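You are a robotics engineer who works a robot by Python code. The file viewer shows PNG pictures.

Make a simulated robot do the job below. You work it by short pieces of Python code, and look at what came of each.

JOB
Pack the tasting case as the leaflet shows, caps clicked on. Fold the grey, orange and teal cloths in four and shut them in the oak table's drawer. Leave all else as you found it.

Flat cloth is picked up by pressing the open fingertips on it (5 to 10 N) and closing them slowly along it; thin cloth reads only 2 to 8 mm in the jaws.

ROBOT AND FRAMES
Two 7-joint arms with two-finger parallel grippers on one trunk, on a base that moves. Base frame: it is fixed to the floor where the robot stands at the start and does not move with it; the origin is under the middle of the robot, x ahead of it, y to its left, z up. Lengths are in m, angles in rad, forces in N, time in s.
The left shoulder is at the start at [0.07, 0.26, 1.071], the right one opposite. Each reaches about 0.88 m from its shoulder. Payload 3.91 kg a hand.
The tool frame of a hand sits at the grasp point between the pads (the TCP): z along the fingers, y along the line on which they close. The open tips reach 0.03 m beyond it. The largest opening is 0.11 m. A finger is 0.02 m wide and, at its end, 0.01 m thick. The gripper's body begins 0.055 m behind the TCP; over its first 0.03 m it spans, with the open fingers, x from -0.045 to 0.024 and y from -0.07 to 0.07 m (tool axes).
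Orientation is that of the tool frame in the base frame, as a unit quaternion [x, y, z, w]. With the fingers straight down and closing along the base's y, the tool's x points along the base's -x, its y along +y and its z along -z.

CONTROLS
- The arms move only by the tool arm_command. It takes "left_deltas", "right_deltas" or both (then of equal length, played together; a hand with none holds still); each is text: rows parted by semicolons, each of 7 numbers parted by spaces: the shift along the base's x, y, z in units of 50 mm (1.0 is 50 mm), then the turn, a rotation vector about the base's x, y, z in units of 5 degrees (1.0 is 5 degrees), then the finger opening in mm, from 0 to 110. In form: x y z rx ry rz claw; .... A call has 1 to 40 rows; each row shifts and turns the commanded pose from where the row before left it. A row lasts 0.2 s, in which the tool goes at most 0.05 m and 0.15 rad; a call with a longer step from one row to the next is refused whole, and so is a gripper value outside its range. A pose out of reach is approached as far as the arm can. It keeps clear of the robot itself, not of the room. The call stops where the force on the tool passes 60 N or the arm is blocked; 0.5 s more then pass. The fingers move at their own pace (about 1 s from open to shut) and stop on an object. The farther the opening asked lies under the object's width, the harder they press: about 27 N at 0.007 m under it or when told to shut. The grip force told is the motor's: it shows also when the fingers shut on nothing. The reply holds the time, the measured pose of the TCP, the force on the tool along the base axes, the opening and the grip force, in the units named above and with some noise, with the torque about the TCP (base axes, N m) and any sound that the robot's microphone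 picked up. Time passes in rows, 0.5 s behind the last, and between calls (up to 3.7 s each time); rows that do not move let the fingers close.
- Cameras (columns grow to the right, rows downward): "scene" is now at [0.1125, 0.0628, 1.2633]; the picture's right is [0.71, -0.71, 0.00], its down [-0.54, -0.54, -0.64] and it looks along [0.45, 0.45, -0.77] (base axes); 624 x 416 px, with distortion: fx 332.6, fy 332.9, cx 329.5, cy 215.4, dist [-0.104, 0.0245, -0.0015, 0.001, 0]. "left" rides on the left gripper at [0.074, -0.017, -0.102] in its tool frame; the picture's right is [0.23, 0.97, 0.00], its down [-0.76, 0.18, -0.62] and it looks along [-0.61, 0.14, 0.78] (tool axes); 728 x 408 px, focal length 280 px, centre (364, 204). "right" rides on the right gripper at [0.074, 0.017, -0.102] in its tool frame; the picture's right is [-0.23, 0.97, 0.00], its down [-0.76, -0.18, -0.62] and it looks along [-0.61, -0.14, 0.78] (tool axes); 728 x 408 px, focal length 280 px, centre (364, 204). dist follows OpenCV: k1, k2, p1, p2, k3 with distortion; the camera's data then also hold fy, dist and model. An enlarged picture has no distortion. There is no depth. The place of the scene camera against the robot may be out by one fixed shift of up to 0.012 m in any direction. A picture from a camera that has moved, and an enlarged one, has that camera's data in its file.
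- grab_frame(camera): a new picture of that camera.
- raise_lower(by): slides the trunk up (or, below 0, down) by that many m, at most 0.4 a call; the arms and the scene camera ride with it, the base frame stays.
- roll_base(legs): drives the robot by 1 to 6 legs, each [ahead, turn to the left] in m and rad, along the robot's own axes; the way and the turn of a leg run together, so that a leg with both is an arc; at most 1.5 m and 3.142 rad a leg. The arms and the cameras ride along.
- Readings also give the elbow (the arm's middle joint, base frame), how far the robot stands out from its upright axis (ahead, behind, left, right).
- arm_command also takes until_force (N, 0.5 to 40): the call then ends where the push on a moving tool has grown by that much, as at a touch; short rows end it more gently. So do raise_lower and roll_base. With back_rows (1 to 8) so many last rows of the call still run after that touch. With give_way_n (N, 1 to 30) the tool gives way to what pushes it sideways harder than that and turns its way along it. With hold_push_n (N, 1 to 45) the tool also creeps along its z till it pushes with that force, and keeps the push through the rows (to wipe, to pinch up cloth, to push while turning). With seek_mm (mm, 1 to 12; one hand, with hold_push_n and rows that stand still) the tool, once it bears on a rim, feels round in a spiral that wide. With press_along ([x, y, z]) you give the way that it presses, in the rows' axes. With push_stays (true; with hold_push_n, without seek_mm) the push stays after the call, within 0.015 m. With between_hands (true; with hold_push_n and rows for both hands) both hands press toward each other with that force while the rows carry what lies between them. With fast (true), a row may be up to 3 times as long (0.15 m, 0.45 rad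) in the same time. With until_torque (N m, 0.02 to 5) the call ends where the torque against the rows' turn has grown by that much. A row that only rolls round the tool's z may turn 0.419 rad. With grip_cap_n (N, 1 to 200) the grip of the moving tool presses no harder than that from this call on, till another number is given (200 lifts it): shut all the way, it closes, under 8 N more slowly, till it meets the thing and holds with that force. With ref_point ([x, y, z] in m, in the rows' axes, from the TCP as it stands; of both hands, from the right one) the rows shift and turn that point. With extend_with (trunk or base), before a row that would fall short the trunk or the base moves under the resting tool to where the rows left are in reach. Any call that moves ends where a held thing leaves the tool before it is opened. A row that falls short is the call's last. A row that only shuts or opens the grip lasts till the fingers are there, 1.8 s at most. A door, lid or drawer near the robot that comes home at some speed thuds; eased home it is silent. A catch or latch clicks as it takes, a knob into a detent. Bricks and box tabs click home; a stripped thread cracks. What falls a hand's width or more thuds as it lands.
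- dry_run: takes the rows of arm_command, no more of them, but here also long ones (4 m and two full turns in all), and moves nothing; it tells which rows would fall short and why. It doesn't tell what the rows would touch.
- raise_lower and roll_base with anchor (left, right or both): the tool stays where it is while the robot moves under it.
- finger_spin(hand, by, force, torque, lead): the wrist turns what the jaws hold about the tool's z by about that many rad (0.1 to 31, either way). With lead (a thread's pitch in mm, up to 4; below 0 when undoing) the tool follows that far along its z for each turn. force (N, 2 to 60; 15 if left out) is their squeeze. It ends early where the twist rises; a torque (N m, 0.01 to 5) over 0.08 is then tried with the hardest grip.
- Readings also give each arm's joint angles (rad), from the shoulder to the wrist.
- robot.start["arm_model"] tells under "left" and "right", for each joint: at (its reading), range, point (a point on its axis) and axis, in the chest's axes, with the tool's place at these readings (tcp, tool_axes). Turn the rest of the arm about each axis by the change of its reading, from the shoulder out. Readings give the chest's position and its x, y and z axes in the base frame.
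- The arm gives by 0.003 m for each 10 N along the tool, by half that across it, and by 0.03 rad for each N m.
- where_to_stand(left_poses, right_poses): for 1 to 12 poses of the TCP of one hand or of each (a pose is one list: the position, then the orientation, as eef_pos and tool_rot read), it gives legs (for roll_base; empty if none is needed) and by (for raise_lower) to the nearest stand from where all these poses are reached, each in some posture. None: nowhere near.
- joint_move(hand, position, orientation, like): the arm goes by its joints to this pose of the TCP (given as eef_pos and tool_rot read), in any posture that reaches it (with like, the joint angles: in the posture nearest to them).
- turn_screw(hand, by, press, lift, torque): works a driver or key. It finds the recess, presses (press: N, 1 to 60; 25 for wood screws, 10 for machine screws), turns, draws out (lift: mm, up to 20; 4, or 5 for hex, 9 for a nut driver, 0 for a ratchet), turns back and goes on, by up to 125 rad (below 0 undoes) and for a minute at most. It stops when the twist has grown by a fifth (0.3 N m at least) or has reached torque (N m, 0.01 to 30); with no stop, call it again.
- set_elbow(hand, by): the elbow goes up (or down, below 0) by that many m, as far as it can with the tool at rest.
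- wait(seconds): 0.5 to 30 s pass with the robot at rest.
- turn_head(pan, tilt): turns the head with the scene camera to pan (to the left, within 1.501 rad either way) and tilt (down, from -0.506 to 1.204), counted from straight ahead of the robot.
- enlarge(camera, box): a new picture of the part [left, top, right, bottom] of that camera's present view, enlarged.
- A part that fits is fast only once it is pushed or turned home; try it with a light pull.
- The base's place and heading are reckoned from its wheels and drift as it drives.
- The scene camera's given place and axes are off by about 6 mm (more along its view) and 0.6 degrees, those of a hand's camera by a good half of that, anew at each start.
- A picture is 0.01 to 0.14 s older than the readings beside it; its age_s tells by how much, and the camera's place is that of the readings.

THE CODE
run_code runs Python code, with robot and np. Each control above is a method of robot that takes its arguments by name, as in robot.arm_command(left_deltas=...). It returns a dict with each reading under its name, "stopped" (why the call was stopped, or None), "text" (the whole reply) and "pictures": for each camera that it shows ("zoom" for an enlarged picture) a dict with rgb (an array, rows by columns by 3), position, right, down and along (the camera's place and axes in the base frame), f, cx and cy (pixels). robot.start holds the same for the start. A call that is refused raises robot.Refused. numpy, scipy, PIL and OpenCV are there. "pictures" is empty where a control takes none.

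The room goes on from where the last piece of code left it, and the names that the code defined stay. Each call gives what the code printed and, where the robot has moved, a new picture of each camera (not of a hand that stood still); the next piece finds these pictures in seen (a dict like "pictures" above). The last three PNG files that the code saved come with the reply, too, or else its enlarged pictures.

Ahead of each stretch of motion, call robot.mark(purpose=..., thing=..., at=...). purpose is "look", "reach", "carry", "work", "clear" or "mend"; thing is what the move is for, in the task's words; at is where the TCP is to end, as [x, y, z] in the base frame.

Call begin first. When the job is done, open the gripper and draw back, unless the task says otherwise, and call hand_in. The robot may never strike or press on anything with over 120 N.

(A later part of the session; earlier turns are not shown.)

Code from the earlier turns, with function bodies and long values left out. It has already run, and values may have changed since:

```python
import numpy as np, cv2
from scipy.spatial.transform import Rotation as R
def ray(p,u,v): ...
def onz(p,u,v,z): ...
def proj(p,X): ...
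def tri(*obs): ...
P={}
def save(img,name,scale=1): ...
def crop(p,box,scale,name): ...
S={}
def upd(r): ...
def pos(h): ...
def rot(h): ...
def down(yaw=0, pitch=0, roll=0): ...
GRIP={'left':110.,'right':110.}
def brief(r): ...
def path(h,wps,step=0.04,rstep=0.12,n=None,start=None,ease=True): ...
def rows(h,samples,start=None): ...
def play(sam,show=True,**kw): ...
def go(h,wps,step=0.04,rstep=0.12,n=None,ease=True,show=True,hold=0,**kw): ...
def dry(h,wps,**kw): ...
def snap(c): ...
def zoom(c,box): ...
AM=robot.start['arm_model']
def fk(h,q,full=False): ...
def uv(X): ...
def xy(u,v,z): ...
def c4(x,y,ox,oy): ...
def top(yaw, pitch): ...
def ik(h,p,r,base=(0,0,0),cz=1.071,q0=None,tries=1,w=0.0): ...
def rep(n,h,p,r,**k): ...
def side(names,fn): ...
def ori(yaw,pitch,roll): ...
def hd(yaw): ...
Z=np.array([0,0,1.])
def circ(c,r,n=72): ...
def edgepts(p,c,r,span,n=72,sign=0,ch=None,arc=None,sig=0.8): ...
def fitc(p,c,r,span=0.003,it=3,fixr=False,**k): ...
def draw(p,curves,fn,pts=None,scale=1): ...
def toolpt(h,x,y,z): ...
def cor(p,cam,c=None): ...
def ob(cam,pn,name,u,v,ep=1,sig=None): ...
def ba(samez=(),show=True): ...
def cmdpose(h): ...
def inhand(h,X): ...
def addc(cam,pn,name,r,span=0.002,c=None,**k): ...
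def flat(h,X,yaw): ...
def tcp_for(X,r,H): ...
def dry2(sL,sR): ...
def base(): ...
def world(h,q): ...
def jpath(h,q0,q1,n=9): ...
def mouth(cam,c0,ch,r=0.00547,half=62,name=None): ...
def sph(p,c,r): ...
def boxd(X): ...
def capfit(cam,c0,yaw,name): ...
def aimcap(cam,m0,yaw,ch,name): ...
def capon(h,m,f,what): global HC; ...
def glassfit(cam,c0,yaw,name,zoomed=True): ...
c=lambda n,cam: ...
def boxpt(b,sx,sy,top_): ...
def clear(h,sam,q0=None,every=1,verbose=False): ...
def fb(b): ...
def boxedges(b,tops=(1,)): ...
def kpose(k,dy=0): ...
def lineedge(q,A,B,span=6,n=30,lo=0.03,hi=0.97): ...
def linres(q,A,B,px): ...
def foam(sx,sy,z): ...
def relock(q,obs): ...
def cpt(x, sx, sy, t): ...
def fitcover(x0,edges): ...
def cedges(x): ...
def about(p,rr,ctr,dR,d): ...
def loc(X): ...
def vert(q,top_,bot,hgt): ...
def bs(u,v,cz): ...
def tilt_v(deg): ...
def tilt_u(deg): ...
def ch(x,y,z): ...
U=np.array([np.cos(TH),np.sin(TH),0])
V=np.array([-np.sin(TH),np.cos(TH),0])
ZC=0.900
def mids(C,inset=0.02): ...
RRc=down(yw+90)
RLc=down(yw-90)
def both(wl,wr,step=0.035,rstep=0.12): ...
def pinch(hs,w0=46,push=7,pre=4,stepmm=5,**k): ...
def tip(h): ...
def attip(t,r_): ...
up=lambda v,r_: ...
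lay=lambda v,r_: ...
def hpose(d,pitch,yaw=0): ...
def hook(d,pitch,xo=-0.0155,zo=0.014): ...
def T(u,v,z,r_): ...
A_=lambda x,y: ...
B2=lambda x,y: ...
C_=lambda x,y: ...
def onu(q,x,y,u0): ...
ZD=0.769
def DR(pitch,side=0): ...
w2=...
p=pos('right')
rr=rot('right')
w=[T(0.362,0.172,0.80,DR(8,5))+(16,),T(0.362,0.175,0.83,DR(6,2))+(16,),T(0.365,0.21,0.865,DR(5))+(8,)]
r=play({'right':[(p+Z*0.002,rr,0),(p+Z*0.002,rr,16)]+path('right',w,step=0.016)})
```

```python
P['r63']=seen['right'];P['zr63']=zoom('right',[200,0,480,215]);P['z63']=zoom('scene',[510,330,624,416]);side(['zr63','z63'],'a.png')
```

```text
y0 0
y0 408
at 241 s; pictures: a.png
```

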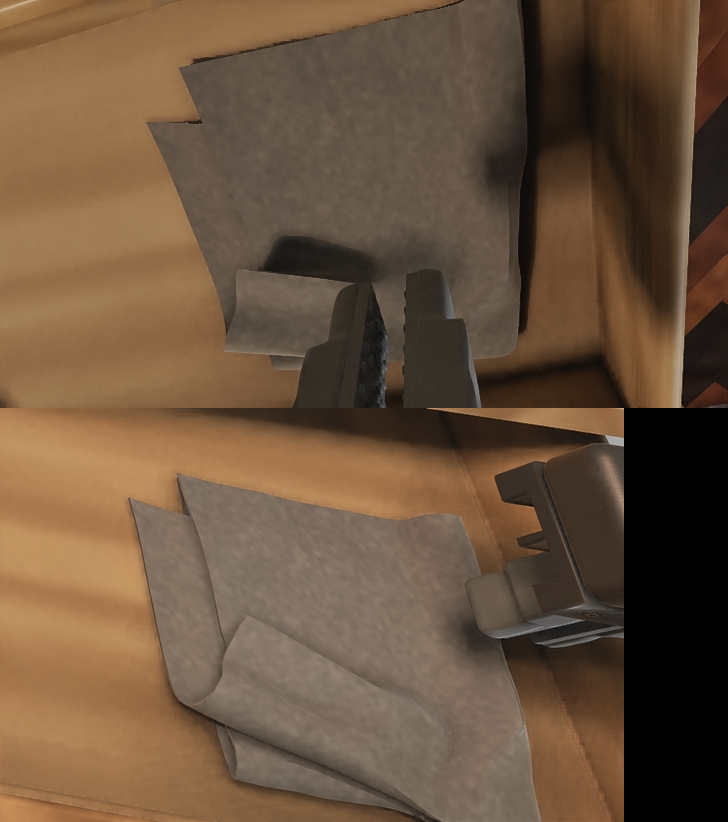

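```python
a,b=c('zr63','right'),c('z63','scene')
for n,o in dict(TL=((a,179,68),(b,177,473-408)),BL=((a,147,123),(b,129,497-408)),tip=((a,237,270),(b,247,615-408)),fold=((a,224,349),(b,186,704-408)),under=((a,274,368),(b,236,778-408)),ctr=((a,515,352),(b,538,821-408))).items():
    X,e=tri(*o);print(n,uv(X),e)
for zz in(0.785,0.792): print([uv(onz(b,u,v-408,zz)) for u,v in((320,652),(400,690),(445,740))],uv(onz(a,352,282,zz)))
print('far crease',uv(onz(b,462,517-408,0.775)))
```

```text
TL [0.4396 0.2779 0.7771] [0.0019, 0.0019]
BL [0.4259 0.3012 0.7721] [0.002, 0.002]
tip [0.3692 0.2785 0.8006] [0.0016, 0.0016]
fold [0.3317 0.307  0.7872] [0.0024, 0.0024]
under [0.3102 0.2907 0.7787] [0.0, 0.0]
ctr [0.3068 0.1788 0.7957] [0.0051, 0.0051]
[array([0.3653, 0.2425, 0.785 ]), array([0.3548, 0.2132, 0.785 ]), array([0.3374, 0.2017, 0.785 ])] [0.3467 0.2381 0.785 ]
[array([0.3629, 0.2471, 0.792 ]), array([0.3525, 0.2181, 0.792 ]), array([0.3353, 0.2067, 0.792 ])] [0.3493 0.2365 0.792 ]
far crease [0.4421 0.1476 0.775 ]
at 241 s; pictures: none, as the robot has not moved
```

```python
w=[T(0.392,0.25,0.82,DR(9))+(8,),T(0.392,0.266,0.7825,DR(10))+(8,),T(0.372,0.268,0.784,DR(9))+(8,),T(0.348,0.27,0.794,DR(7))+(8,),T(0.325,0.27,0.796,DR(5))+(8,),T(0.302,0.27,0.792,DR(3))+(8,),T(0.30,0.27,0.80,DR(2))+(8,),T(0.325,0.30,0.87,DR(-3))+(8,)]
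res=dry('right',w,step=0.02)
if 'every row' in res['text']:
    robot.mark(purpose='mend',thing="grey cloth's turned flap",at=w[5][0].tolist())
    r=go('right',w,step=0.011)
    P['zr64']=zoom('right',[200,0,560,215]);P['z64']=zoom('scene',[510,330,624,416]);side(['zr64','z64'],'a.png')
```

```text
every row is in reach
t=246.5 stopped=None
 left: p=[0.3961, 1.0745, 0.9885] z=[ 0.    -0.006 -1.   ] y=[ 0.985  0.17  -0.   ] F=[0.0, -0.2, -0.4] T=[0.03, -0.01, 0.0] w=0.0902 g=0.1 elb=[0.189, 1.165, 1.339]
 right: p=[0.2697, 0.3523, 0.9001] z=[-0.051 -0.01  -0.999] y=[ 0.168 -0.986  0.002] F=[-0.2, -0.2, -0.4] T=[0.03, -0.02, -0.01] w=0.0084 g=0.0 elb=[0.281, 0.135, 1.244]
  | right joints allow a turn about the tool's z of: [3.142, -2.618]
y0 0
y0 408
at 247 s; pictures: scene, right, a.png
```

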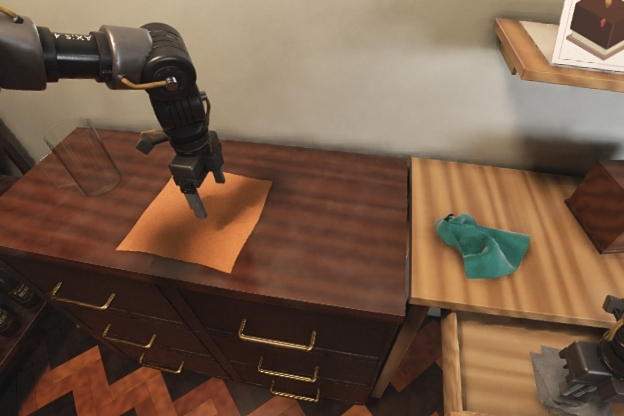

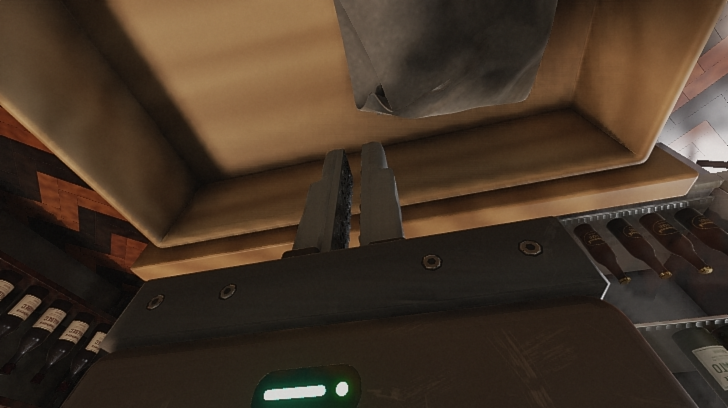

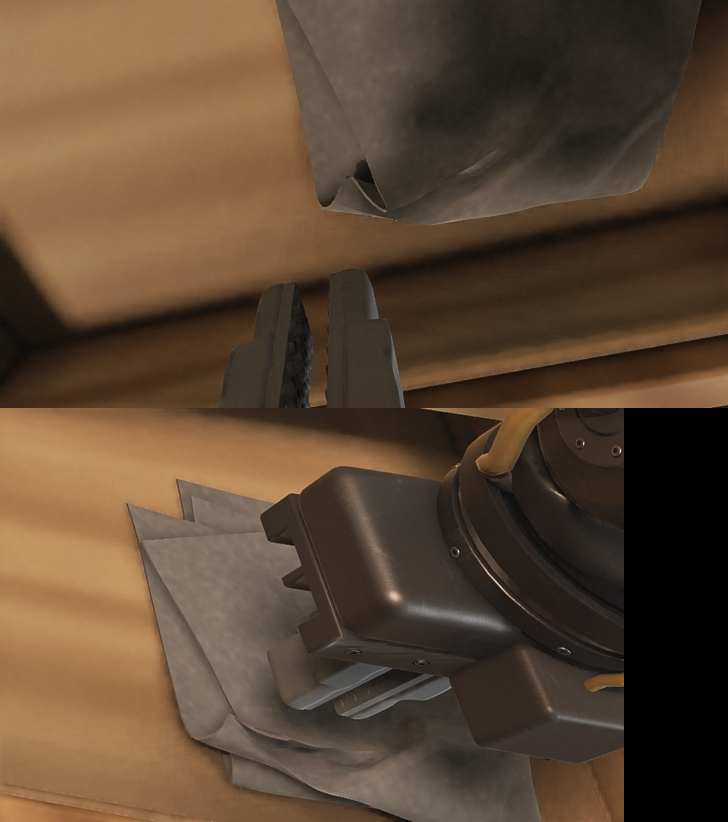

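```python
q=c('s53','scene')
O={k:onz(q,u,v,0.902) for k,(u,v) in dict(NL=(116,250),NR=(230,272.5),FR=(273,181),FL=(176.5,168)).items()}
for k in O: print(k,uv(O[k]))
wr=[T(0.36,0.29,0.93,DR(-6))+(20,),T(0.405,0.30,0.965,DR(-2))+(40,)]
wl=[T(0.57,0.955,0.925,RLc)+(100,),T(0.57,0.945,ZC+0.006,RLc)+(100,)]
sL,sR=both(wl,wr,step=0.02)
if dry2(sL,sR):
    robot.mark(purpose='reach',thing='orange cloth',at=wl[-1][0].tolist())
    r=play({'left':sL,'right':sR})
    P['zr65']=zoom('right',[240,0,540,190]);P['z65']=zoom('scene',[510,330,624,416]);side(['zr65','z65'],'a.png')
```

```text
NL [0.4504 1.1717 0.902 ]
NR [0.4417 0.9148 0.902 ]
FR [0.703  0.9018 0.902 ]
FL [0.713  1.1618 0.902 ]
every row is in reach
t=248.7 stopped=None
 left: p=[0.3993, 1.0287, 0.9364] z=[-0.005  0.004 -1.   ] y=[ 0.985  0.172 -0.004] F=[-0.1, -0.1, 0.1] T=[0.0, -0.02, 0.0] w=0.1002 g=0.1 elb=[0.217, 1.14, 1.304]
 right: p=[0.3486, 0.3648, 0.9943] z=[-0.044 -0.006 -0.999] y=[ 0.164 -0.987 -0.002] F=[0.0, 0.1, -0.4] T=[-0.01, 0.01, -0.01] w=0.0383 g=0.0 elb=[0.288, 0.151, 1.323]
  | left joints allow a turn about the tool's z of: [4.189, -2.094]
  | right joints allow a turn about the tool's z of: [3.316, -2.618]
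y0 0
y0 408
at 249 s; pictures: scene, right, left, a.png
```

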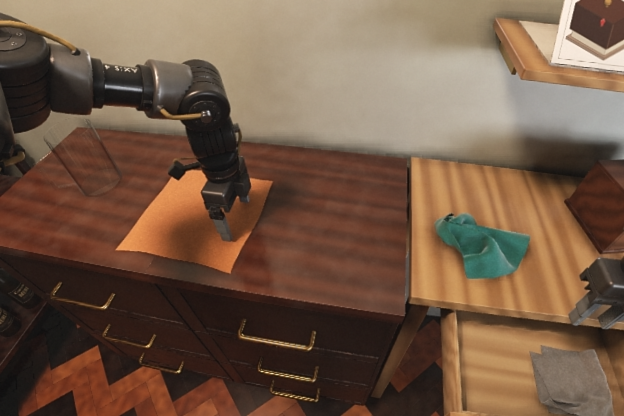

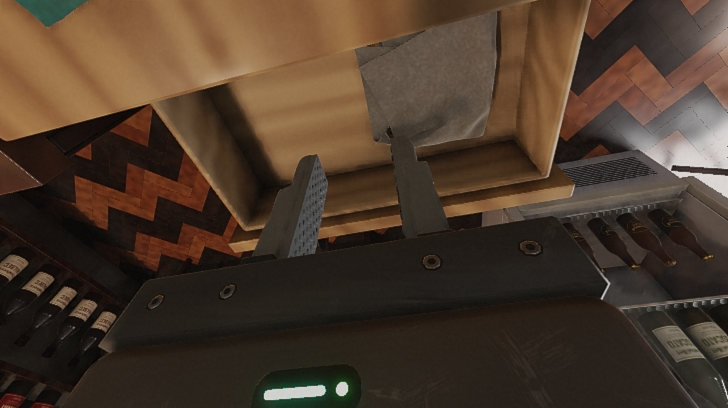

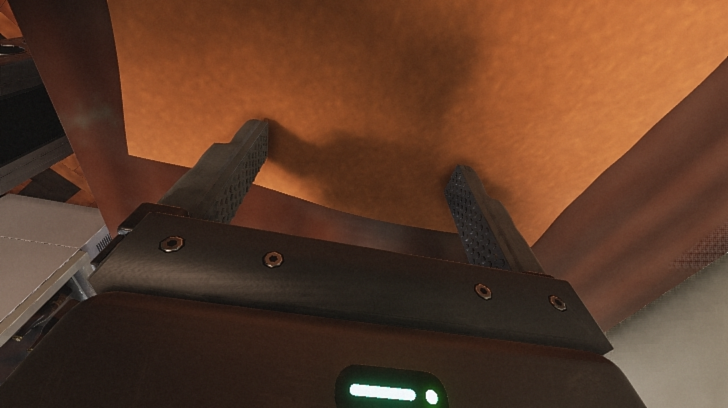

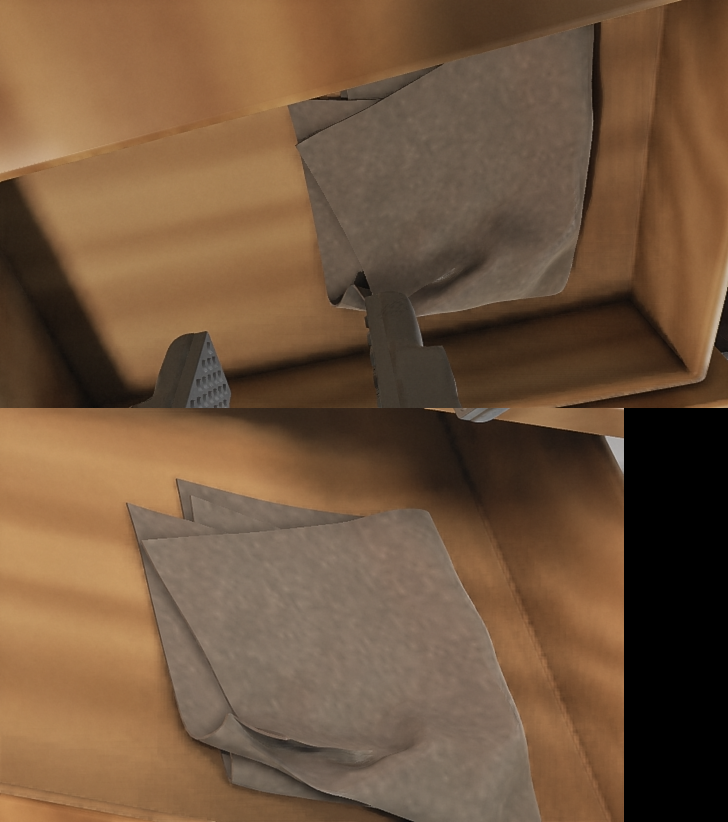

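```python
P['r65']=seen['right']
p=pos('left');rr=rot('left');d=-0.298*V+0.003*U
tgt=(p+d,R.from_euler('z',2.3,degrees=True)*rr,100)
s=[(p,rr,100)]*3+path('left',[tgt],step=0.018)
print(len(s))
res=robot.dry_run(left_deltas=rows('left',s));print(res['text'])
if 'every row' in res['text']:
    robot.mark(purpose='work',thing='orange cloth',at=tgt[0].tolist())
    r=play({'left':s},hold_push_n=4)
```

```text
22
every row is in reach
t=253.4 stopped=None
 left: p=[0.4531, 0.7354, 0.9313] z=[-0.003  0.003 -1.   ] y=[ 0.978  0.208 -0.003] F=[-0.1, 1.0, 4.0] T=[0.05, -0.01, 0.0] w=0.1002 g=0.0 elb=[0.289, 0.894, 1.265]
 right: p=[0.3479, 0.3647, 0.9944] z=[-0.044 -0.006 -0.999] y=[ 0.165 -0.986 -0.002] F=[0.1, -0.4, -0.1] T=[0.05, 0.02, -0.02] w=0.0383 g=0.1 elb=[0.288, 0.151, 1.323]
  | left joints allow a turn about the tool's z of: [4.712, -1.745]
at 253 s; pictures: scene, left
```

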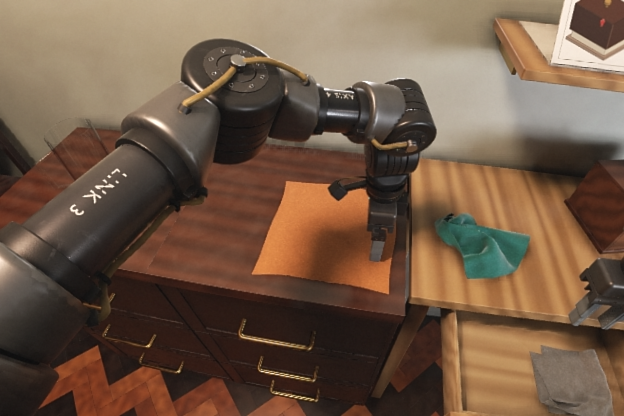

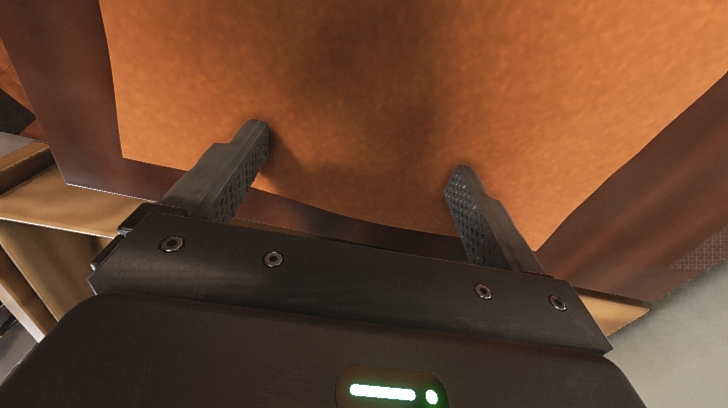

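```python
print({k:v for k,v in S.items() if k not in('text','pictures')})
P['s200']=snap('scene');save(P['s200'],'s200.png',2)
P['l200']=snap('left');P['r200']=snap('right');side(['l200','r200'],'h200.png')
print(RRc.as_matrix().round(2),RLc.as_matrix().round(2))
```

```text
{'stopped': None, 'clock': 253.4, 'left_eef_pos': [0.4531, 0.7354, 0.9313], 'left_tool_rot': [0.629, 0.777, 0.0, -0.002], 'left_ft_force': [-0.1, 1.0, 4.0], 'left_ft_torque': [0.05, -0.01, 0.0], 'left_gripper_width': 0.1002, 'left_grasp_force': 0.0, 'left_joint angles': [1.646, -0.216, -1.995, 1.061, -1.22, 0.274, 1.302], 'left_elbow': [0.289, 0.894, 1.265], 'right_eef_pos': [0.3479, 0.3647, 0.9944], 'right_tool_rot': [0.996, 0.083, -0.022, 0.001], 'right_ft_force': [0.1, -0.4, -0.1], 'right_ft_torque': [0.05, 0.02, -0.02], 'right_gripper_width': 0.0383, 'right_grasp_force': 0.1, 'right_joint angles': [1.99, 1.042, -2.121, 2.3, -1.311, 0.077, -0.314], 'right_elbow': [0.288, 0.151, 1.323], 'trunk travel left (down, up)': [-0.76, 0.18], 'robot x, y, heading': [-0.1026, 0.6482, 0.217], 'stands out': [0.62, 0.28, 0.33, 0.65], 'chest position': [-0.1015, 0.6524, 1.2508], 'chest axes': [[0.9763, 0.2163, 0.0004], [-0.2163, 0.9763, 0.0002], [-0.0003, -0.0002, 1.0]], 'head pan, tilt': [0.119, 0.85], 'right hand out of reach, approached as far as the arm can': 'row 9 (row 9: joint 7 at its end (1 is at the shoulder); short by 0.027 m and 0.017 rad)', "right joints allow a turn about the tool's z of": [3.316, -2.618], 'left_mean force': [-0.06, -0.14, 0.07], 'right_mean force': [-0.53, -0.79, 7.47], 'stopped in row 8 (right hand)': "the force on the tool changed by as much as was asked; the commanded pose now lies on the row's line, as far along as the tool got", "left joints allow a turn about the tool's z of":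 [4.712, -1.745], 'stopped in row 11 (right hand)': "the force on the tool changed by as much as was asked; the commanded pose now lies on the row's line, as far along as the tool got", 'heard': 'snap', 'stopped in row 11 (left hand)': "the force on the tool changed by as much as was asked; the commanded pose now lies on the row's line, as far along as the tool got", 'stopped in row 8 (left hand)': "the force on the tool changed by as much as was asked; the commanded pose now lies on the row's line, as far along as the tool got"}
y0 0
y0 408
[[ 0.17 -0.99  0.  ]
 [-0.99 -0.17  0.  ]
 [-0.    0.   -1.  ]] [[-0.17  0.99  0.  ]
 [ 0.99  0.17  0.  ]
 [ 0.    0.   -1.  ]]
at 253 s; pictures: s200.png, h200.png
```

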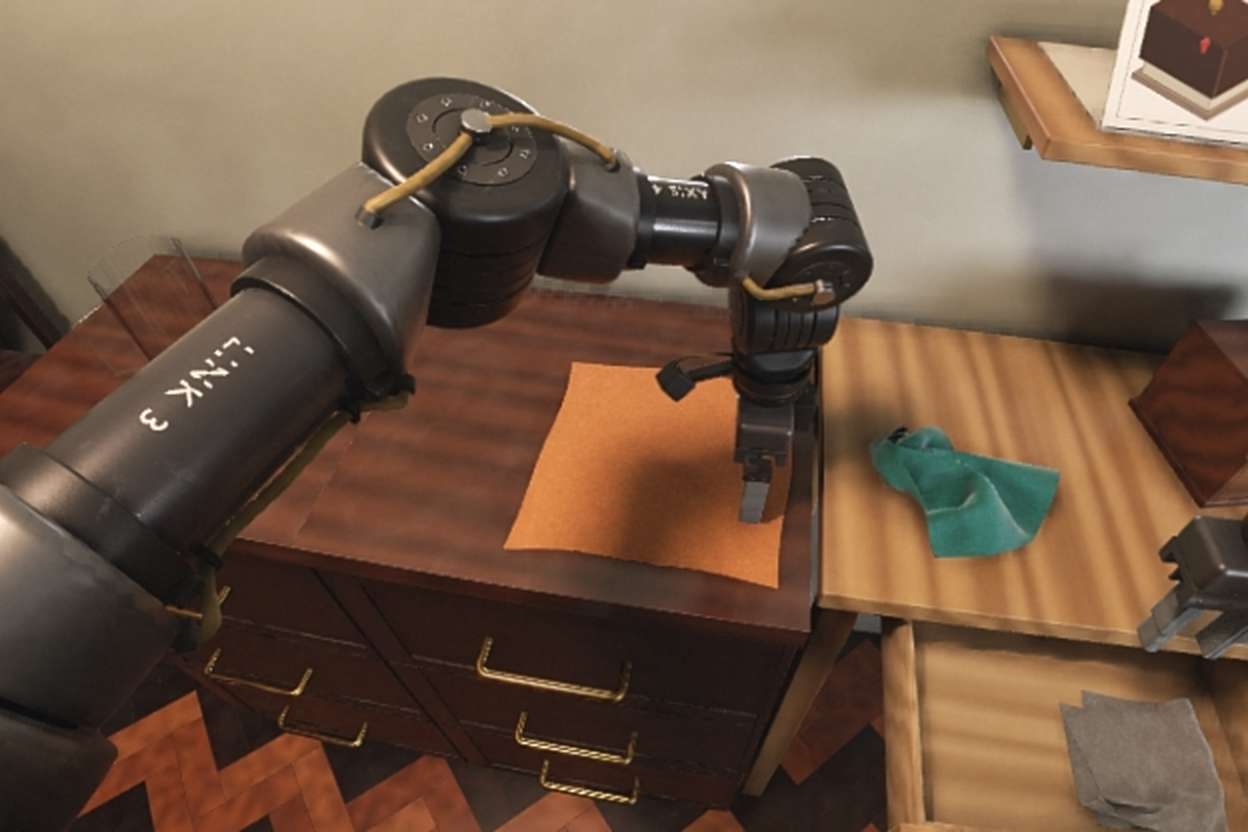

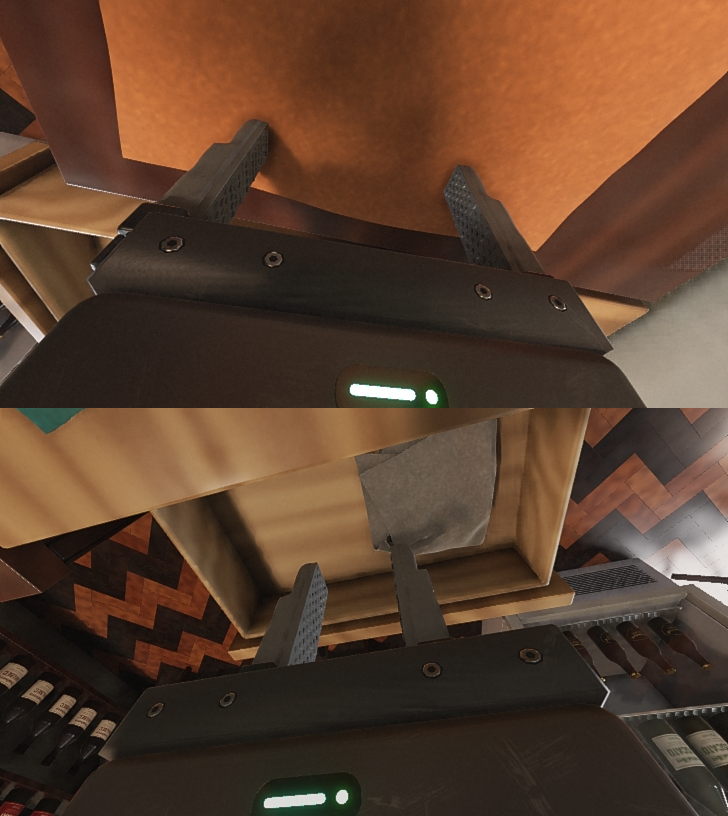

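```python
def Rz(d): return R.from_euler('z',d,degrees=True)
def crease(cu,cv,z,ang,half,out=0,lay=0,g=0):
    """poses of both hands pinching a crease; ang=0: crease along v; lay>0: fingers point away (wrists toward near side)"""
    C=xy(cu,cv,z);d=Rz(ang).apply(V)
    L=attip(C+half*d,Rz(ang)*tilt_v(lay)*tilt_u(-out)*RLc)+(g,)
    Rr=attip(C-half*d,Rz(ang)*tilt_v(lay)*tilt_u(out)*RRc)+(g,)
    return L,Rr
def asif(w,dphi,dz=0,fwd=0):
    """pose w as seen if base had turned by dphi deg (then driven fwd), trunk raised by dz -> equivalent pose for present base"""
    x,y,a=S['robot x, y, heading'];b=np.array([x,y,0]);Q=Rz(-dphi)
    return (Q.apply(w[0]-b)+b-np.array([0,0,dz])-fwd*hd(np.degrees(a)),Q*w[1])+tuple(w[2:])
def drylong(WL,WR,show=True):
    t=robot.dry_run(left_deltas=rows('left',WL),right_deltas=rows('right',WR))
    if show: print(t['text'])
    return t
def segd(a,b,c_,d):
    s=np.linspace(0,1,12)[:,None];A=a+(b-a)*s;B=c_+(d-c_)*s
    return np.min(np.linalg.norm(A[:,None]-B[None],axis=2))
def chain(seq,dphis,dz=0,names=None):
    qL=np.array(S['left_joint angles']);qR=np.array(S['right_joint angles'])
    for i,((L,Rr),dp) in enumerate(zip(seq,dphis)):
        L=asif(L,dp,dz);Rr=asif(Rr,dp,dz)
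        _,mL,eL,qL,pL=ik('left',L[0],L[1],q0=qL,w=0.3,**base());_,mR,eR,qR,pR=ik('right',Rr[0],Rr[1],q0=qR,w=0.3,**base())
        d=min(segd(pL[a],pL[b],pR[e],pR[f]) for a,b in((3,5),(5,6)) for e,f in((3,5),(5,6)))
        print(i,f'L err {eL:.2f} m {-mL:.2f} {qL.round(2)} | R err {eR:.2f} m {-mR:.2f} {qR.round(2)} | arms {d:.3f}')
print(np.array(AM['left']['range']).round(2).tolist());print(np.array(AM['right']['range']).round(2).tolist())
def laydown(cu,cv,zs,ang,half,sgn,out=0,laymax=25,zend=0.012,L=0.11):
    """packet centre (cu,cv); sgn=+1: hands move toward near side (rotated by ang)"""
    n=-sgn*np.array([np.cos(np.radians(ang)),np.sin(np.radians(ang))])
    o=[]
    for s,z,f in((-0.145,0.14,0),(-0.10,0.105,0.2),(-0.05,0.055,0.6),(0,zend,1)):
        p=np.array([cu,cv])+n*(s+L-0.065)
        o.append(crease(p[0],p[1],zs+z,ang,half,out,sgn*laymax*f))
    return o
for al,sg,cu,cv,lm,dp in((-50,1,0.575,0.72,15,0),(-50,-1,0.565,0.725,15,0),(-40,1,0.575,0.73,20,0)):
    print(al,sg)
    seq=[crease(0.574,0.745,ZC+0.03,0,0.108),crease(0.574,0.745,ZC,0,0.108),crease(0.574,0.745,ZC+0.14,0,0.108)]+laydown(cu,cv,ZC,al,0.108,sg,0,lm)+[crease(cu,cv,ZC+0.05,al+45,0.08,5),crease(cu,cv,ZC,al+90,0.043,10),crease(cu,cv,ZC+0.14,al+90,0.043,10)]
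    chain(seq,[dp]*len(seq))
```

```text
[[-1.15, 2.97], [-0.4, 2.57], [-2.57, 2.57], [0.03, 2.51], [-1.47, 1.47], [-2.01, 2.01], [-3.0, 3.0]]
[[-1.15, 2.97], [-0.4, 2.57], [-2.57, 2.57], [0.03, 2.51], [-1.47, 1.47], [-2.01, 2.01], [-3.0, 3.0]]
-50 1
0 L err 0.00 m 0.29 [ 1.76  0.3  -2.03  1.52 -1.18  0.2   1.17] | R err 0.01 m 0.13 [ 1.66  0.05 -1.84  1.33 -1.33  0.15  1.33] | arms 0.216
1 L err 0.00 m 0.33 [ 1.71  0.29 -2.05  1.49 -1.14  0.17  1.15] | R err 0.00 m 0.19 [ 1.62  0.04 -1.89  1.31 -1.27  0.13  1.33] | arms 0.216
2 L err 0.00 m 0.19 [ 1.97  0.31 -2.    1.55 -1.28  0.39  1.17] | R err 0.00 m 0.07 [ 1.88  0.05 -1.83  1.37 -1.39  0.36  1.36] | arms 0.216
3 L err 3.07 m 0.00 [ 1.84 -0.33 -2.57  0.54 -1.    1.01  0.16] | R err 0.01 m 0.04 [ 1.88  0.24 -1.78  1.6  -1.42  0.29  2.27] | arms 0.183
4 L err 0.00 m 0.12 [ 1.83 -0.21 -2.44  0.69 -1.01  0.85  0.15] | R err 0.00 m 0.10 [ 1.85  0.14 -1.83  1.69 -1.37  0.21  2.45] | arms 0.188
5 L err 0.01 m 0.32 [ 1.84  0.09 -2.25  1.21 -0.87  0.43  0.3 ] | R err 0.00 m 0.12 [ 1.8  -0.03 -1.9   1.72 -1.34  0.1   2.65] | arms 0.211
6 L err 0.00 m 0.35 [ 1.78  0.31 -2.21  1.48 -0.75  0.17  0.31] | R err 0.00 m 0.11 [ 1.74 -0.23 -1.99  1.67 -1.35  0.03  2.8 ] | arms 0.216
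7 L err 0.00 m 0.39 [ 1.81  0.22 -2.06  1.48 -1.08  0.31  1.14] | R err 0.01 m 0.46 [ 1.85  0.07 -2.1   1.51 -0.98  0.3   1.6 ] | arms 0.189
8 L err 0.01 m 0.39 [ 1.65  0.24 -1.93  1.67 -1.07 -0.04  2.07] | R err 0.01 m 0.18 [ 1.76 -0.15 -2.39  1.1  -0.71  0.65  0.8 ] | arms 0.143
9 L err 0.00 m 0.26 [ 1.91  0.26 -1.83  1.74 -1.2   0.2   2.15] | R err 0.00 m 0.26 [ 2.02 -0.12 -2.3   1.18 -0.82  0.83  0.8 ] | arms 0.143
-50 -1
0 L err 0.00 m 0.29 [ 1.76  0.3  -2.03  1.52 -1.18  0.2   1.17] | R err 0.01 m 0.13 [ 1.66  0.05 -1.84  1.33 -1.33  0.15  1.33] | arms 0.216
1 L err 0.00 m 0.33 [ 1.71  0.29 -2.05  1.49 -1.14  0.17  1.15] | R err 0.00 m 0.19 [ 1.62  0.04 -1.89  1.31 -1.27  0.13  1.33] | arms 0.216
2 L err 0.00 m 0.19 [ 1.97  0.31 -2.    1.55 -1.28  0.39  1.17] | R err 0.00 m 0.07 [ 1.88  0.05 -1.83  1.37 -1.39  0.36  1.36] | arms 0.216
3 L err 0.00 m 0.33 [ 2.04  0.3  -2.16  1.54 -1.14  0.46  0.29] | R err 0.01 m 0.05 [ 1.88 -0.13 -1.63  1.76 -1.41  0.28  2.82] | arms 0.214
4 L err 0.00 m 0.33 [ 1.95  0.12 -2.22  1.3  -1.14  0.53  0.24] | R err 0.00 m 0.15 [ 1.82 -0.   -1.73  1.78 -1.32  0.23  2.72] | arms 0.210
5 L err 0.01 m 0.06 [ 1.8  -0.19 -2.51  0.85 -1.08  0.82  0.15] | R err 0.00 m 0.27 [ 1.72  0.14 -1.81  1.73 -1.2   0.2   2.53] | arms 0.193
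6 L err 4.34 m 0.00 [ 1.62 -0.34 -2.57  0.51 -1.22  0.85 -0.01] | R err 0.00 m 0.36 [ 1.64  0.26 -1.88  1.61 -1.1   0.25  2.3 ] | arms 0.186
7 L err 0.01 m 0.38 [ 1.81  0.25 -2.04  1.53 -1.09  0.28  1.16] | R err 0.00 m 0.41 [ 1.81  0.09 -2.03  1.53 -1.06  0.26  1.6 ] | arms 0.189
8 L err 0.01 m 0.39 [ 1.65  0.26 -1.92  1.72 -1.08 -0.06  2.1 ] | R err 0.01 m 0.25 [ 1.75 -0.13 -2.31  1.13 -0.78  0.6   0.77] | arms 0.143
9 L err 0.00 m 0.26 [ 1.92  0.28 -1.82  1.79 -1.2   0.19  2.18] | R err 0.00 m 0.30 [ 2.   -0.1  -2.23  1.2  -0.9   0.78  0.78] | arms 0.143
-40 1
0 L err 0.00 m 0.29 [ 1.76  0.3  -2.03  1.52 -1.18  0.2   1.17] | R err 0.01 m 0.13 [ 1.66  0.05 -1.84  1.33 -1.33  0.15  1.33] | arms 0.216
1 L err 0.00 m 0.33 [ 1.71  0.29 -2.05  1.49 -1.14  0.17  1.15] | R err 0.00 m 0.19 [ 1.62  0.04 -1.89  1.31 -1.27  0.13  1.33] | arms 0.216
2 L err 0.00 m 0.19 [ 1.97  0.31 -2.    1.55 -1.28  0.39  1.17] | R err 0.00 m 0.07 [ 1.88  0.05 -1.83  1.37 -1.39  0.36  1.36] | arms 0.216
3 L err 2.34 m 0.00 [ 1.84 -0.28 -2.57  0.54 -1.04  1.01  0.26] | R err 0.00 m 0.05 [ 1.88  0.18 -1.82  1.45 -1.42  0.32  2.  ] | arms 0.196
4 L err 0.01 m 0.22 [ 1.87 -0.08 -2.34  0.89 -1.01  0.7   0.34] | R err 0.00 m 0.10 [ 1.85  0.12 -1.85  1.61 -1.36  0.21  2.22] | arms 0.208
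5 L err 0.01 m 0.36 [ 1.85  0.21 -2.21  1.38 -0.85  0.28  0.5 ] | R err 0.00 m 0.12 [ 1.8  -0.04 -1.92  1.71 -1.35  0.05  2.47] | arms 0.216
6 L err 0.00 m 0.37 [ 1.78  0.43 -2.19  1.67 -0.71 -0.03  0.5 ] | R err 0.00 m 0.09 [ 1.75 -0.26 -2.02  1.72 -1.38 -0.05  2.7 ] | arms 0.216
7 L err 0.00 m 0.39 [ 1.82  0.27 -2.05  1.57 -1.07  0.25  1.35] | R err 0.01 m 0.41 [ 1.85  0.02 -2.16  1.41 -0.95  0.38  1.4 ] | arms 0.189
8 L err 0.01 m 0.38 [ 1.66  0.24 -1.94  1.71 -1.08 -0.08  2.28] | R err 0.01 m 0.09 [ 1.76 -0.23 -2.48  0.99 -0.65  0.77  0.67] | arms 0.143
9 L err 0.00 m 0.26 [ 1.92  0.27 -1.83  1.78 -1.21  0.18  2.36] | R err 0.00 m 0.17 [ 2.02 -0.2  -2.4   1.07 -0.75  0.94  0.66] | arms 0.143
at 253 s; pictures: none, as the robot has not moved
```

```python
def laydown(cu,cv,zs,ang,half,sgn,out=0,lays=(15,15,15,15),zend=0.012,L=0.11):
    n=-sgn*np.array([np.cos(np.radians(ang)),np.sin(np.radians(ang))])
    o=[]
    for (s,z),f in zip(((-0.14,0.135),(-0.10,0.10),(-0.05,0.052),(0,zend)),lays):
        p=np.array([cu,cv])+n*(s+L-0.06)
        o.append(crease(p[0],p[1],zs+z,ang,half,out,sgn*f))
    return o
al,cu,cv=-50,0.57,0.725
seq=[crease(0.574,0.745,ZC+0.03,0,0.108),crease(0.574,0.745,ZC,0,0.108),crease(0.574,0.745,ZC+0.14,0,0.108)]+laydown(cu,cv,ZC,al,0.108,1)+[crease(cu,cv,ZC+0.05,al+45,0.08,5),crease(cu,cv,ZC,al+90,0.043,10),crease(cu,cv,ZC+0.14,al+90,0.043,10),crease(0.47,0.70,ZC+0.19,al+90,0.043,10)]
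n1=len(seq)
seq+=[crease(0.41,0.395,ZC+0.16,0,0.043,10),crease(0.415,0.395,ZD+0.125,0,0.043,10,15),crease(0.365,0.395,ZD+0.07,0,0.043,10,8),crease(0.315,0.395,ZD+0.03,0,0.043,10,0),crease(0.315,0.395,ZD+0.16,0,0.043,10,0)]
dph=[0]*n1+[-38]*(len(seq)-n1)
chain(seq,dph)
WL=[asif(s[0],d) for s,d in zip(seq,dph)];WR=[asif(s[1],d) for s,d in zip(seq,dph)]
t=drylong(WL,WR)
```

```text
0 L err 0.00 m 0.29 [ 1.76  0.3  -2.03  1.52 -1.18  0.2   1.17] | R err 0.01 m 0.13 [ 1.66  0.05 -1.84  1.33 -1.33  0.15  1.33] | arms 0.216
1 L err 0.00 m 0.33 [ 1.71  0.29 -2.05  1.49 -1.14  0.17  1.15] | R err 0.00 m 0.19 [ 1.62  0.04 -1.89  1.31 -1.27  0.13  1.33] | arms 0.216
2 L err 0.00 m 0.19 [ 1.97  0.31 -2.    1.55 -1.28  0.39  1.17] | R err 0.00 m 0.07 [ 1.88  0.05 -1.83  1.37 -1.39  0.36  1.36] | arms 0.216
3 L err 0.01 m 0.26 [ 1.92 -0.06 -2.3   0.95 -0.8   0.65  0.33] | R err 0.01 m 0.00 [ 1.94  0.07 -1.88  1.7  -1.47  0.17  2.49] | arms 0.202
4 L err 0.00 m 0.31 [ 1.9   0.07 -2.25  1.18 -0.78  0.47  0.35] | R err 0.00 m 0.07 [ 1.91 -0.02 -1.92  1.73 -1.4   0.15  2.62] | arms 0.209
5 L err 0.00 m 0.33 [ 1.85  0.21 -2.24  1.38 -0.75  0.3   0.36] | R err 0.00 m 0.12 [ 1.83 -0.14 -1.97  1.72 -1.35  0.09  2.74] | arms 0.214
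6 L err 0.00 m 0.32 [ 1.8   0.33 -2.25  1.53 -0.72  0.16  0.33] | R err 0.00 m 0.13 [ 1.76 -0.27 -2.01  1.67 -1.32  0.06  2.83] | arms 0.216
7 L err 0.00 m 0.42 [ 1.83  0.24 -2.09  1.51 -1.04  0.31  1.16] | R err 0.01 m 0.43 [ 1.86  0.06 -2.13  1.53 -0.95  0.31  1.64] | arms 0.189
8 L err 0.01 m 0.42 [ 1.67  0.25 -1.96  1.7  -1.05 -0.04  2.09] | R err 0.01 m 0.16 [ 1.78 -0.16 -2.4   1.13 -0.67  0.65  0.84] | arms 0.143
9 L err 0.00 m 0.29 [ 1.93  0.28 -1.85  1.77 -1.18  0.21  2.17] | R err 0.00 m 0.25 [ 2.03 -0.12 -2.31  1.2  -0.79  0.83  0.84] | arms 0.143
10 L err 0.00 m 0.29 [ 2.07  0.26 -1.74  2.12 -1.18  0.25  2.56] | R err 0.00 m 0.45 [ 2.2   0.07 -2.12  1.7  -0.82  0.65  1.07] | arms 0.143
11 L err 0.00 m 0.32 [ 2.02  0.25 -1.8   2.07 -1.15  0.19  2.47] | R err 0.00 m 0.43 [ 2.13  0.07 -2.14  1.67 -0.82  0.6   1.06] | arms 0.143
12 L err 0.00 m 0.28 [ 1.73  0.   -2.08  2.04 -1.18 -0.35  2.6 ] | R err 0.00 m 0.34 [ 1.79  0.14 -2.23  1.81 -0.63 -0.05  0.99] | arms 0.143
13 L err 0.00 m 0.36 [ 1.59 -0.02 -2.09  1.99 -1.11 -0.41  2.57] | R err 0.00 m 0.30 [ 1.69  0.15 -2.26  1.82 -0.67 -0.06  0.98] | arms 0.143
14 L err 0.00 m 0.38 [ 1.46 -0.02 -2.08  1.93 -1.02 -0.42  2.5 ] | R err 0.00 m 0.28 [ 1.61  0.15 -2.29  1.81 -0.72 -0.02  0.98] | arms 0.143
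15 L err 0.00 m 0.27 [ 1.76 -0.01 -1.91  2.15 -1.12 -0.19  2.73] | R err 0.00 m 0.42 [ 1.87  0.22 -2.15  2.01 -0.83  0.14  1.13] | arms 0.143
every row is in reach
at 253 s; pictures: scene
```

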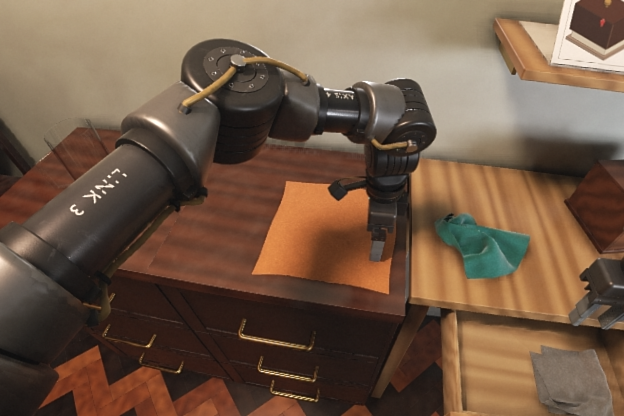

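```python
sc=c('s200','scene');lc=c('l200','left')
for n,px in dict(NL=(252,274),FL=(286,181.5),NR=(389,294)).items(): print('scene',n,uv(onz(sc,*px,ZC+0.002)).round(3))
for n,px in dict(NR=(122,157),FR=(538,251),mR=(330,212)).items(): print('left',n,uv(onz(lc,*px,ZC+0.002)).round(3))
def ortho(p,box,z,res=0.0005):
    u0,u1,v0,v1=box
    us=np.arange(u1,u0,-res);vs=np.arange(v1,v0,-res)
    UU,VV=np.meshgrid(us,vs,indexing='ij')
    X=UU[...,None]*U+VV[...,None]*V+np.array([0,0,z])
    px=proj(p,X.reshape(-1,3)).reshape(X.shape[:2]+(2,)).astype(np.float32)
    dep=(X-np.array(p['position']))@np.array(p['along'])
    px[dep<0.02]=-10
    im=cv2.remap(p['rgb'],px[...,0],px[...,1],cv2.INTER_CUBIC)
    for u in np.arange(np.ceil(u0/0.05)*0.05,u1,0.05):
        y=int(round((u1-u)/res));im[y:y+1,::3]=(0,255,255);cv2.putText(im,f'{u:.2f}',(2,y-2),0,0.4,(255,255,0),1)
    for v in np.arange(np.ceil(v0/0.05)*0.05,v1,0.05):
        x=int(round((v1-v)/res));im[::3,x:x+1]=(0,255,255);cv2.putText(im,f'{v:.2f}',(x+2,12),0,0.4,(255,255,0),1)
    return im
bx=(0.40,0.76,0.56,0.92)
save(np.hstack([ortho(sc,bx,ZC+0.002),ortho(lc,bx,ZC+0.002)]),'o.png')
```

```text
scene NL [0.445 0.872 0.902]
scene FL [0.706 0.871 0.902]
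scene NR [0.444 0.614 0.902]
left NR [0.449 0.615 0.902]
left FR [0.707 0.611 0.902]
left mR [0.563 0.607 0.902]
at 253 s; pictures: o.png
```

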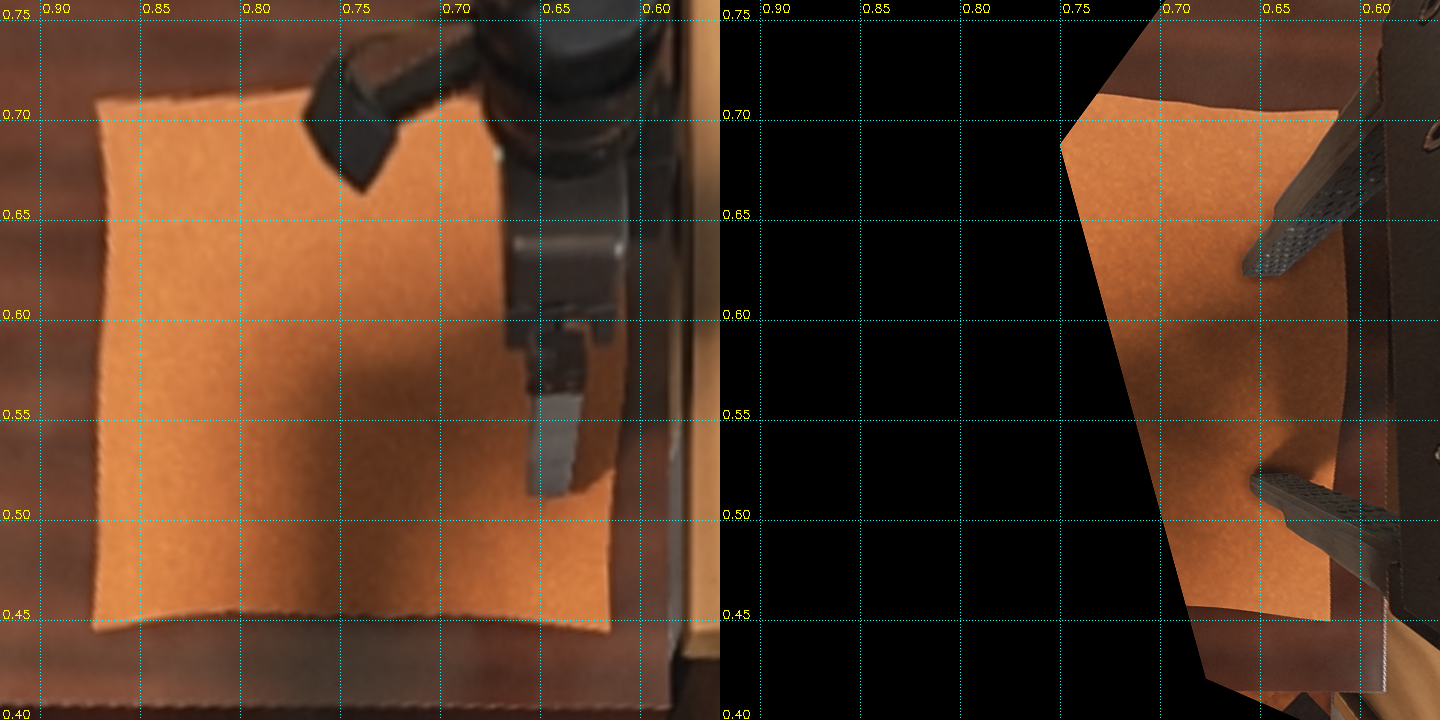

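```python
pL=(0.582,0.846);pR=(0.580,0.631)
wl=[(pos('left')+[0,0,0.025],None,100),T(0.578,0.76,ZC+0.06,RLc)+(60,),T(*pL,ZC+0.045,RLc)+(42,)]
wr=[T(0.45,0.47,ZC+0.10,Rz(-50)*DR(0))+(42,),T(0.55,0.60,ZC+0.075,RRc)+(42,),T(*pR,ZC+0.045,RRc)+(42,)]
sL,sR=both(wl,wr,step=0.04)
print(len(sL));ok=dry2(sL,sR);clear('right',sR,every=2)
print(min(np.linalg.norm(a[0]-b[0]) for a,b in zip(sL,sR)))
if ok:
    robot.mark(purpose='reach',thing='orange cloth',at=T(*pR,ZC,RRc)[0].tolist())
    play({'left':sL,'right':sR})
    P['l201']=snap('left');P['r201']=snap('right');P['s201']=snap('scene')
    save(np.hstack([ortho(c('l201','left'),bx,ZC+0.002),ortho(c('r201','right'),bx,ZC+0.002)]),'o.png')
```

```text
17
every row is in reach
right least shelf clearance (np.float64(0.089), 'p6', 12)
0.21500930212434993
t=257.3 stopped=None
 left: p=[0.4284, 0.9332, 0.9735] z=[ 0.007 -0.001 -1.   ] y=[0.986 0.168 0.007] F=[0.3, -0.3, -0.1] T=[0.03, 0.03, 0.0] w=0.0424 g=0.0 elb=[0.2511, 1.077, 1.315]
 right: p=[0.463, 0.7213, 0.975] z=[-0.001 -0.004 -1.   ] y=[-0.985 -0.17   0.002] F=[0.1, -0.1, -0.6] T=[0.0, 0.01, -0.01] w=0.0413 g=0.2 elb=[0.387, 0.507, 1.309]
  | left joints allow a turn about the tool's z of: [4.363, -1.92]
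  | right joints allow a turn about the tool's z of: [1.745, -4.712]
at 257 s; pictures: scene, right, left, o.png
```

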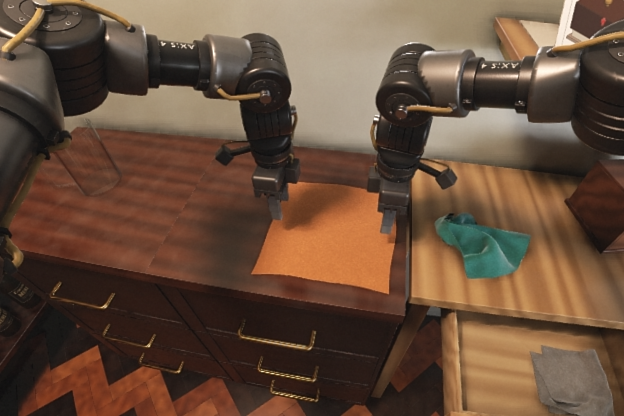

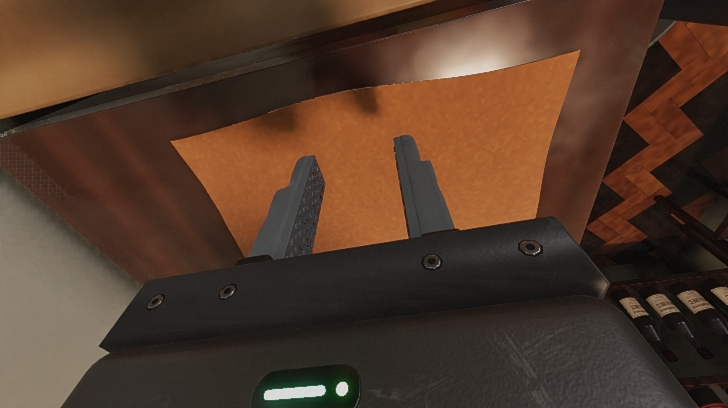

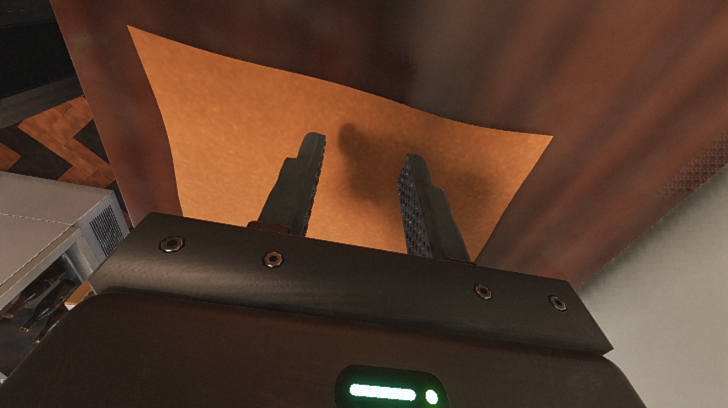

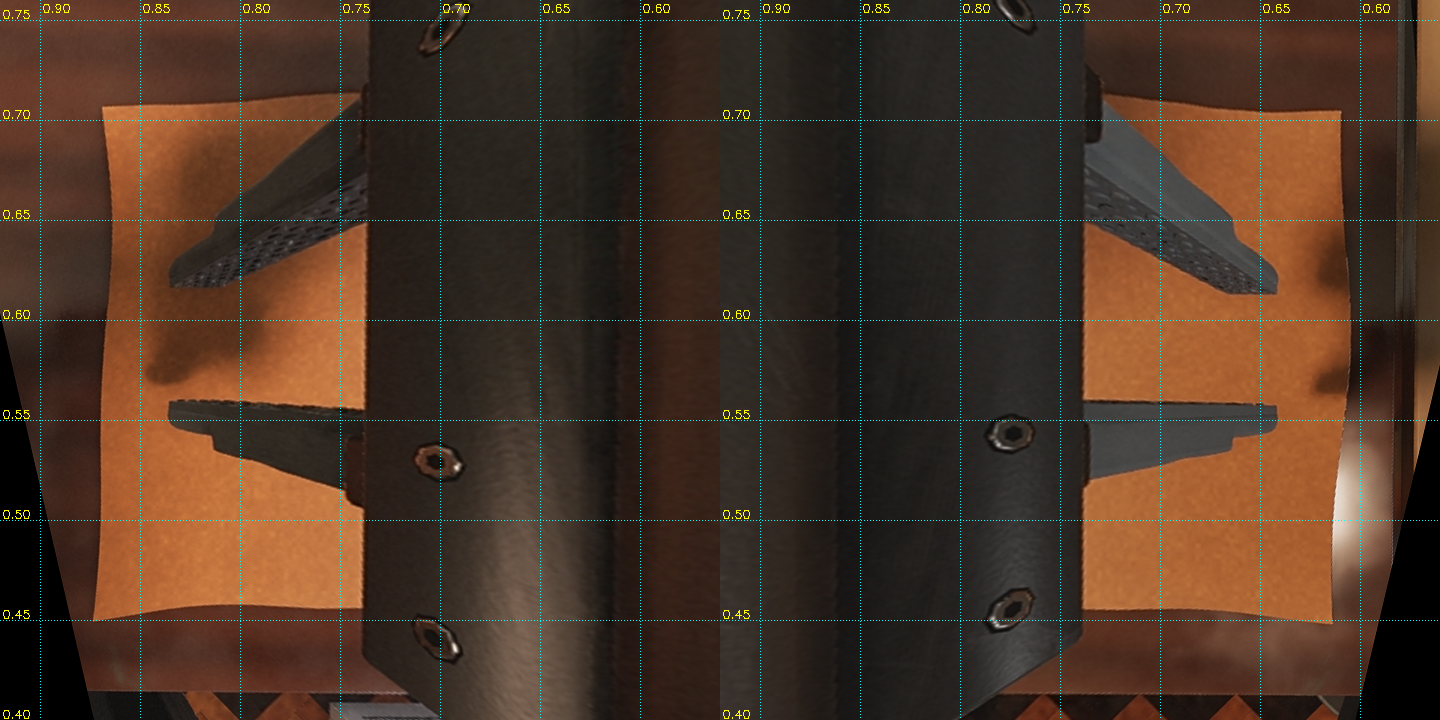

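```python
pL=(0.583,0.847);pR=(0.581,0.629)
sL,sR=both([T(*pL,ZC+0.005,RLc)+(42,)],[T(*pR,ZC+0.005,RRc)+(42,)],step=0.015)
play({'left':sL,'right':sR})
T0={h:np.array(S[h+'_ft_torque']) for h in('left','right')}
r=play({h:[(pos(h),rot(h),42.)]*5 for h in('left','right')},hold_push_n=8)
for h in('left','right'): print(h,'dT (u,v,z)',uv(np.array(S[h+'_ft_torque'])-T0[h]).round(3),'tip',uv(tip(h)).round(4),'z axis',uv(rot(h).apply([0,0,1])).round(4))
```

```text
t=258.7 stopped=None
 left: p=[0.4287, 0.9353, 0.9345] z=[-0.005  0.004 -1.   ] y=[ 0.985  0.171 -0.004] F=[-0.2, -0.4, 0.1] T=[0.06, -0.03, 0.0] w=0.0424 g=0.0 elb=[0.257, 1.073, 1.288]
 right: p=[0.4638, 0.7198, 0.9346] z=[ 0.    -0.003 -1.   ] y=[-0.987 -0.162  0.   ] F=[-0.3, -0.1, -0.2] T=[0.02, -0.03, 0.0] w=0.0413 g=0.1 elb=[0.389, 0.51, 1.284]
  | left joints allow a turn about the tool's z of: [4.363, -1.92]
  | right joints allow a turn about the tool's z of: [1.745, -4.712]
t=259.9 stopped=None
 left: p=[0.4281, 0.9348, 0.9314] z=[-0.     0.006 -1.   ] y=[0.985 0.17  0.   ] F=[0.7, 0.5, 8.1] T=[0.09, 0.03, -0.01] w=0.0424 g=0.1 elb=[0.258, 1.072, 1.285]
 right: p=[0.4637, 0.7199, 0.9315] z=[ 0.    -0.003 -1.   ] y=[-0.987 -0.162  0.   ] F=[0.6, -0.4, 8.7] T=[-0.07, 0.09, 0.0] w=0.0413 g=0.1 elb=[0.389, 0.512, 1.281]
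  | left joints allow a turn about the tool's z of: [4.363, -1.92]
  | right joints allow a turn about the tool's z of: [1.745, -4.712]
left dT (u,v,z) [ 0.04   0.054 -0.01 ] tip [0.5825 0.8474 0.9014] z axis [ 0.0005  0.0056 -1.    ]
right dT (u,v,z) [-0.068  0.134  0.   ] tip [0.5806 0.6294 0.9015] z axis [-0.0003 -0.0028 -1.    ]
at 260 s; pictures: scene, right, left
```

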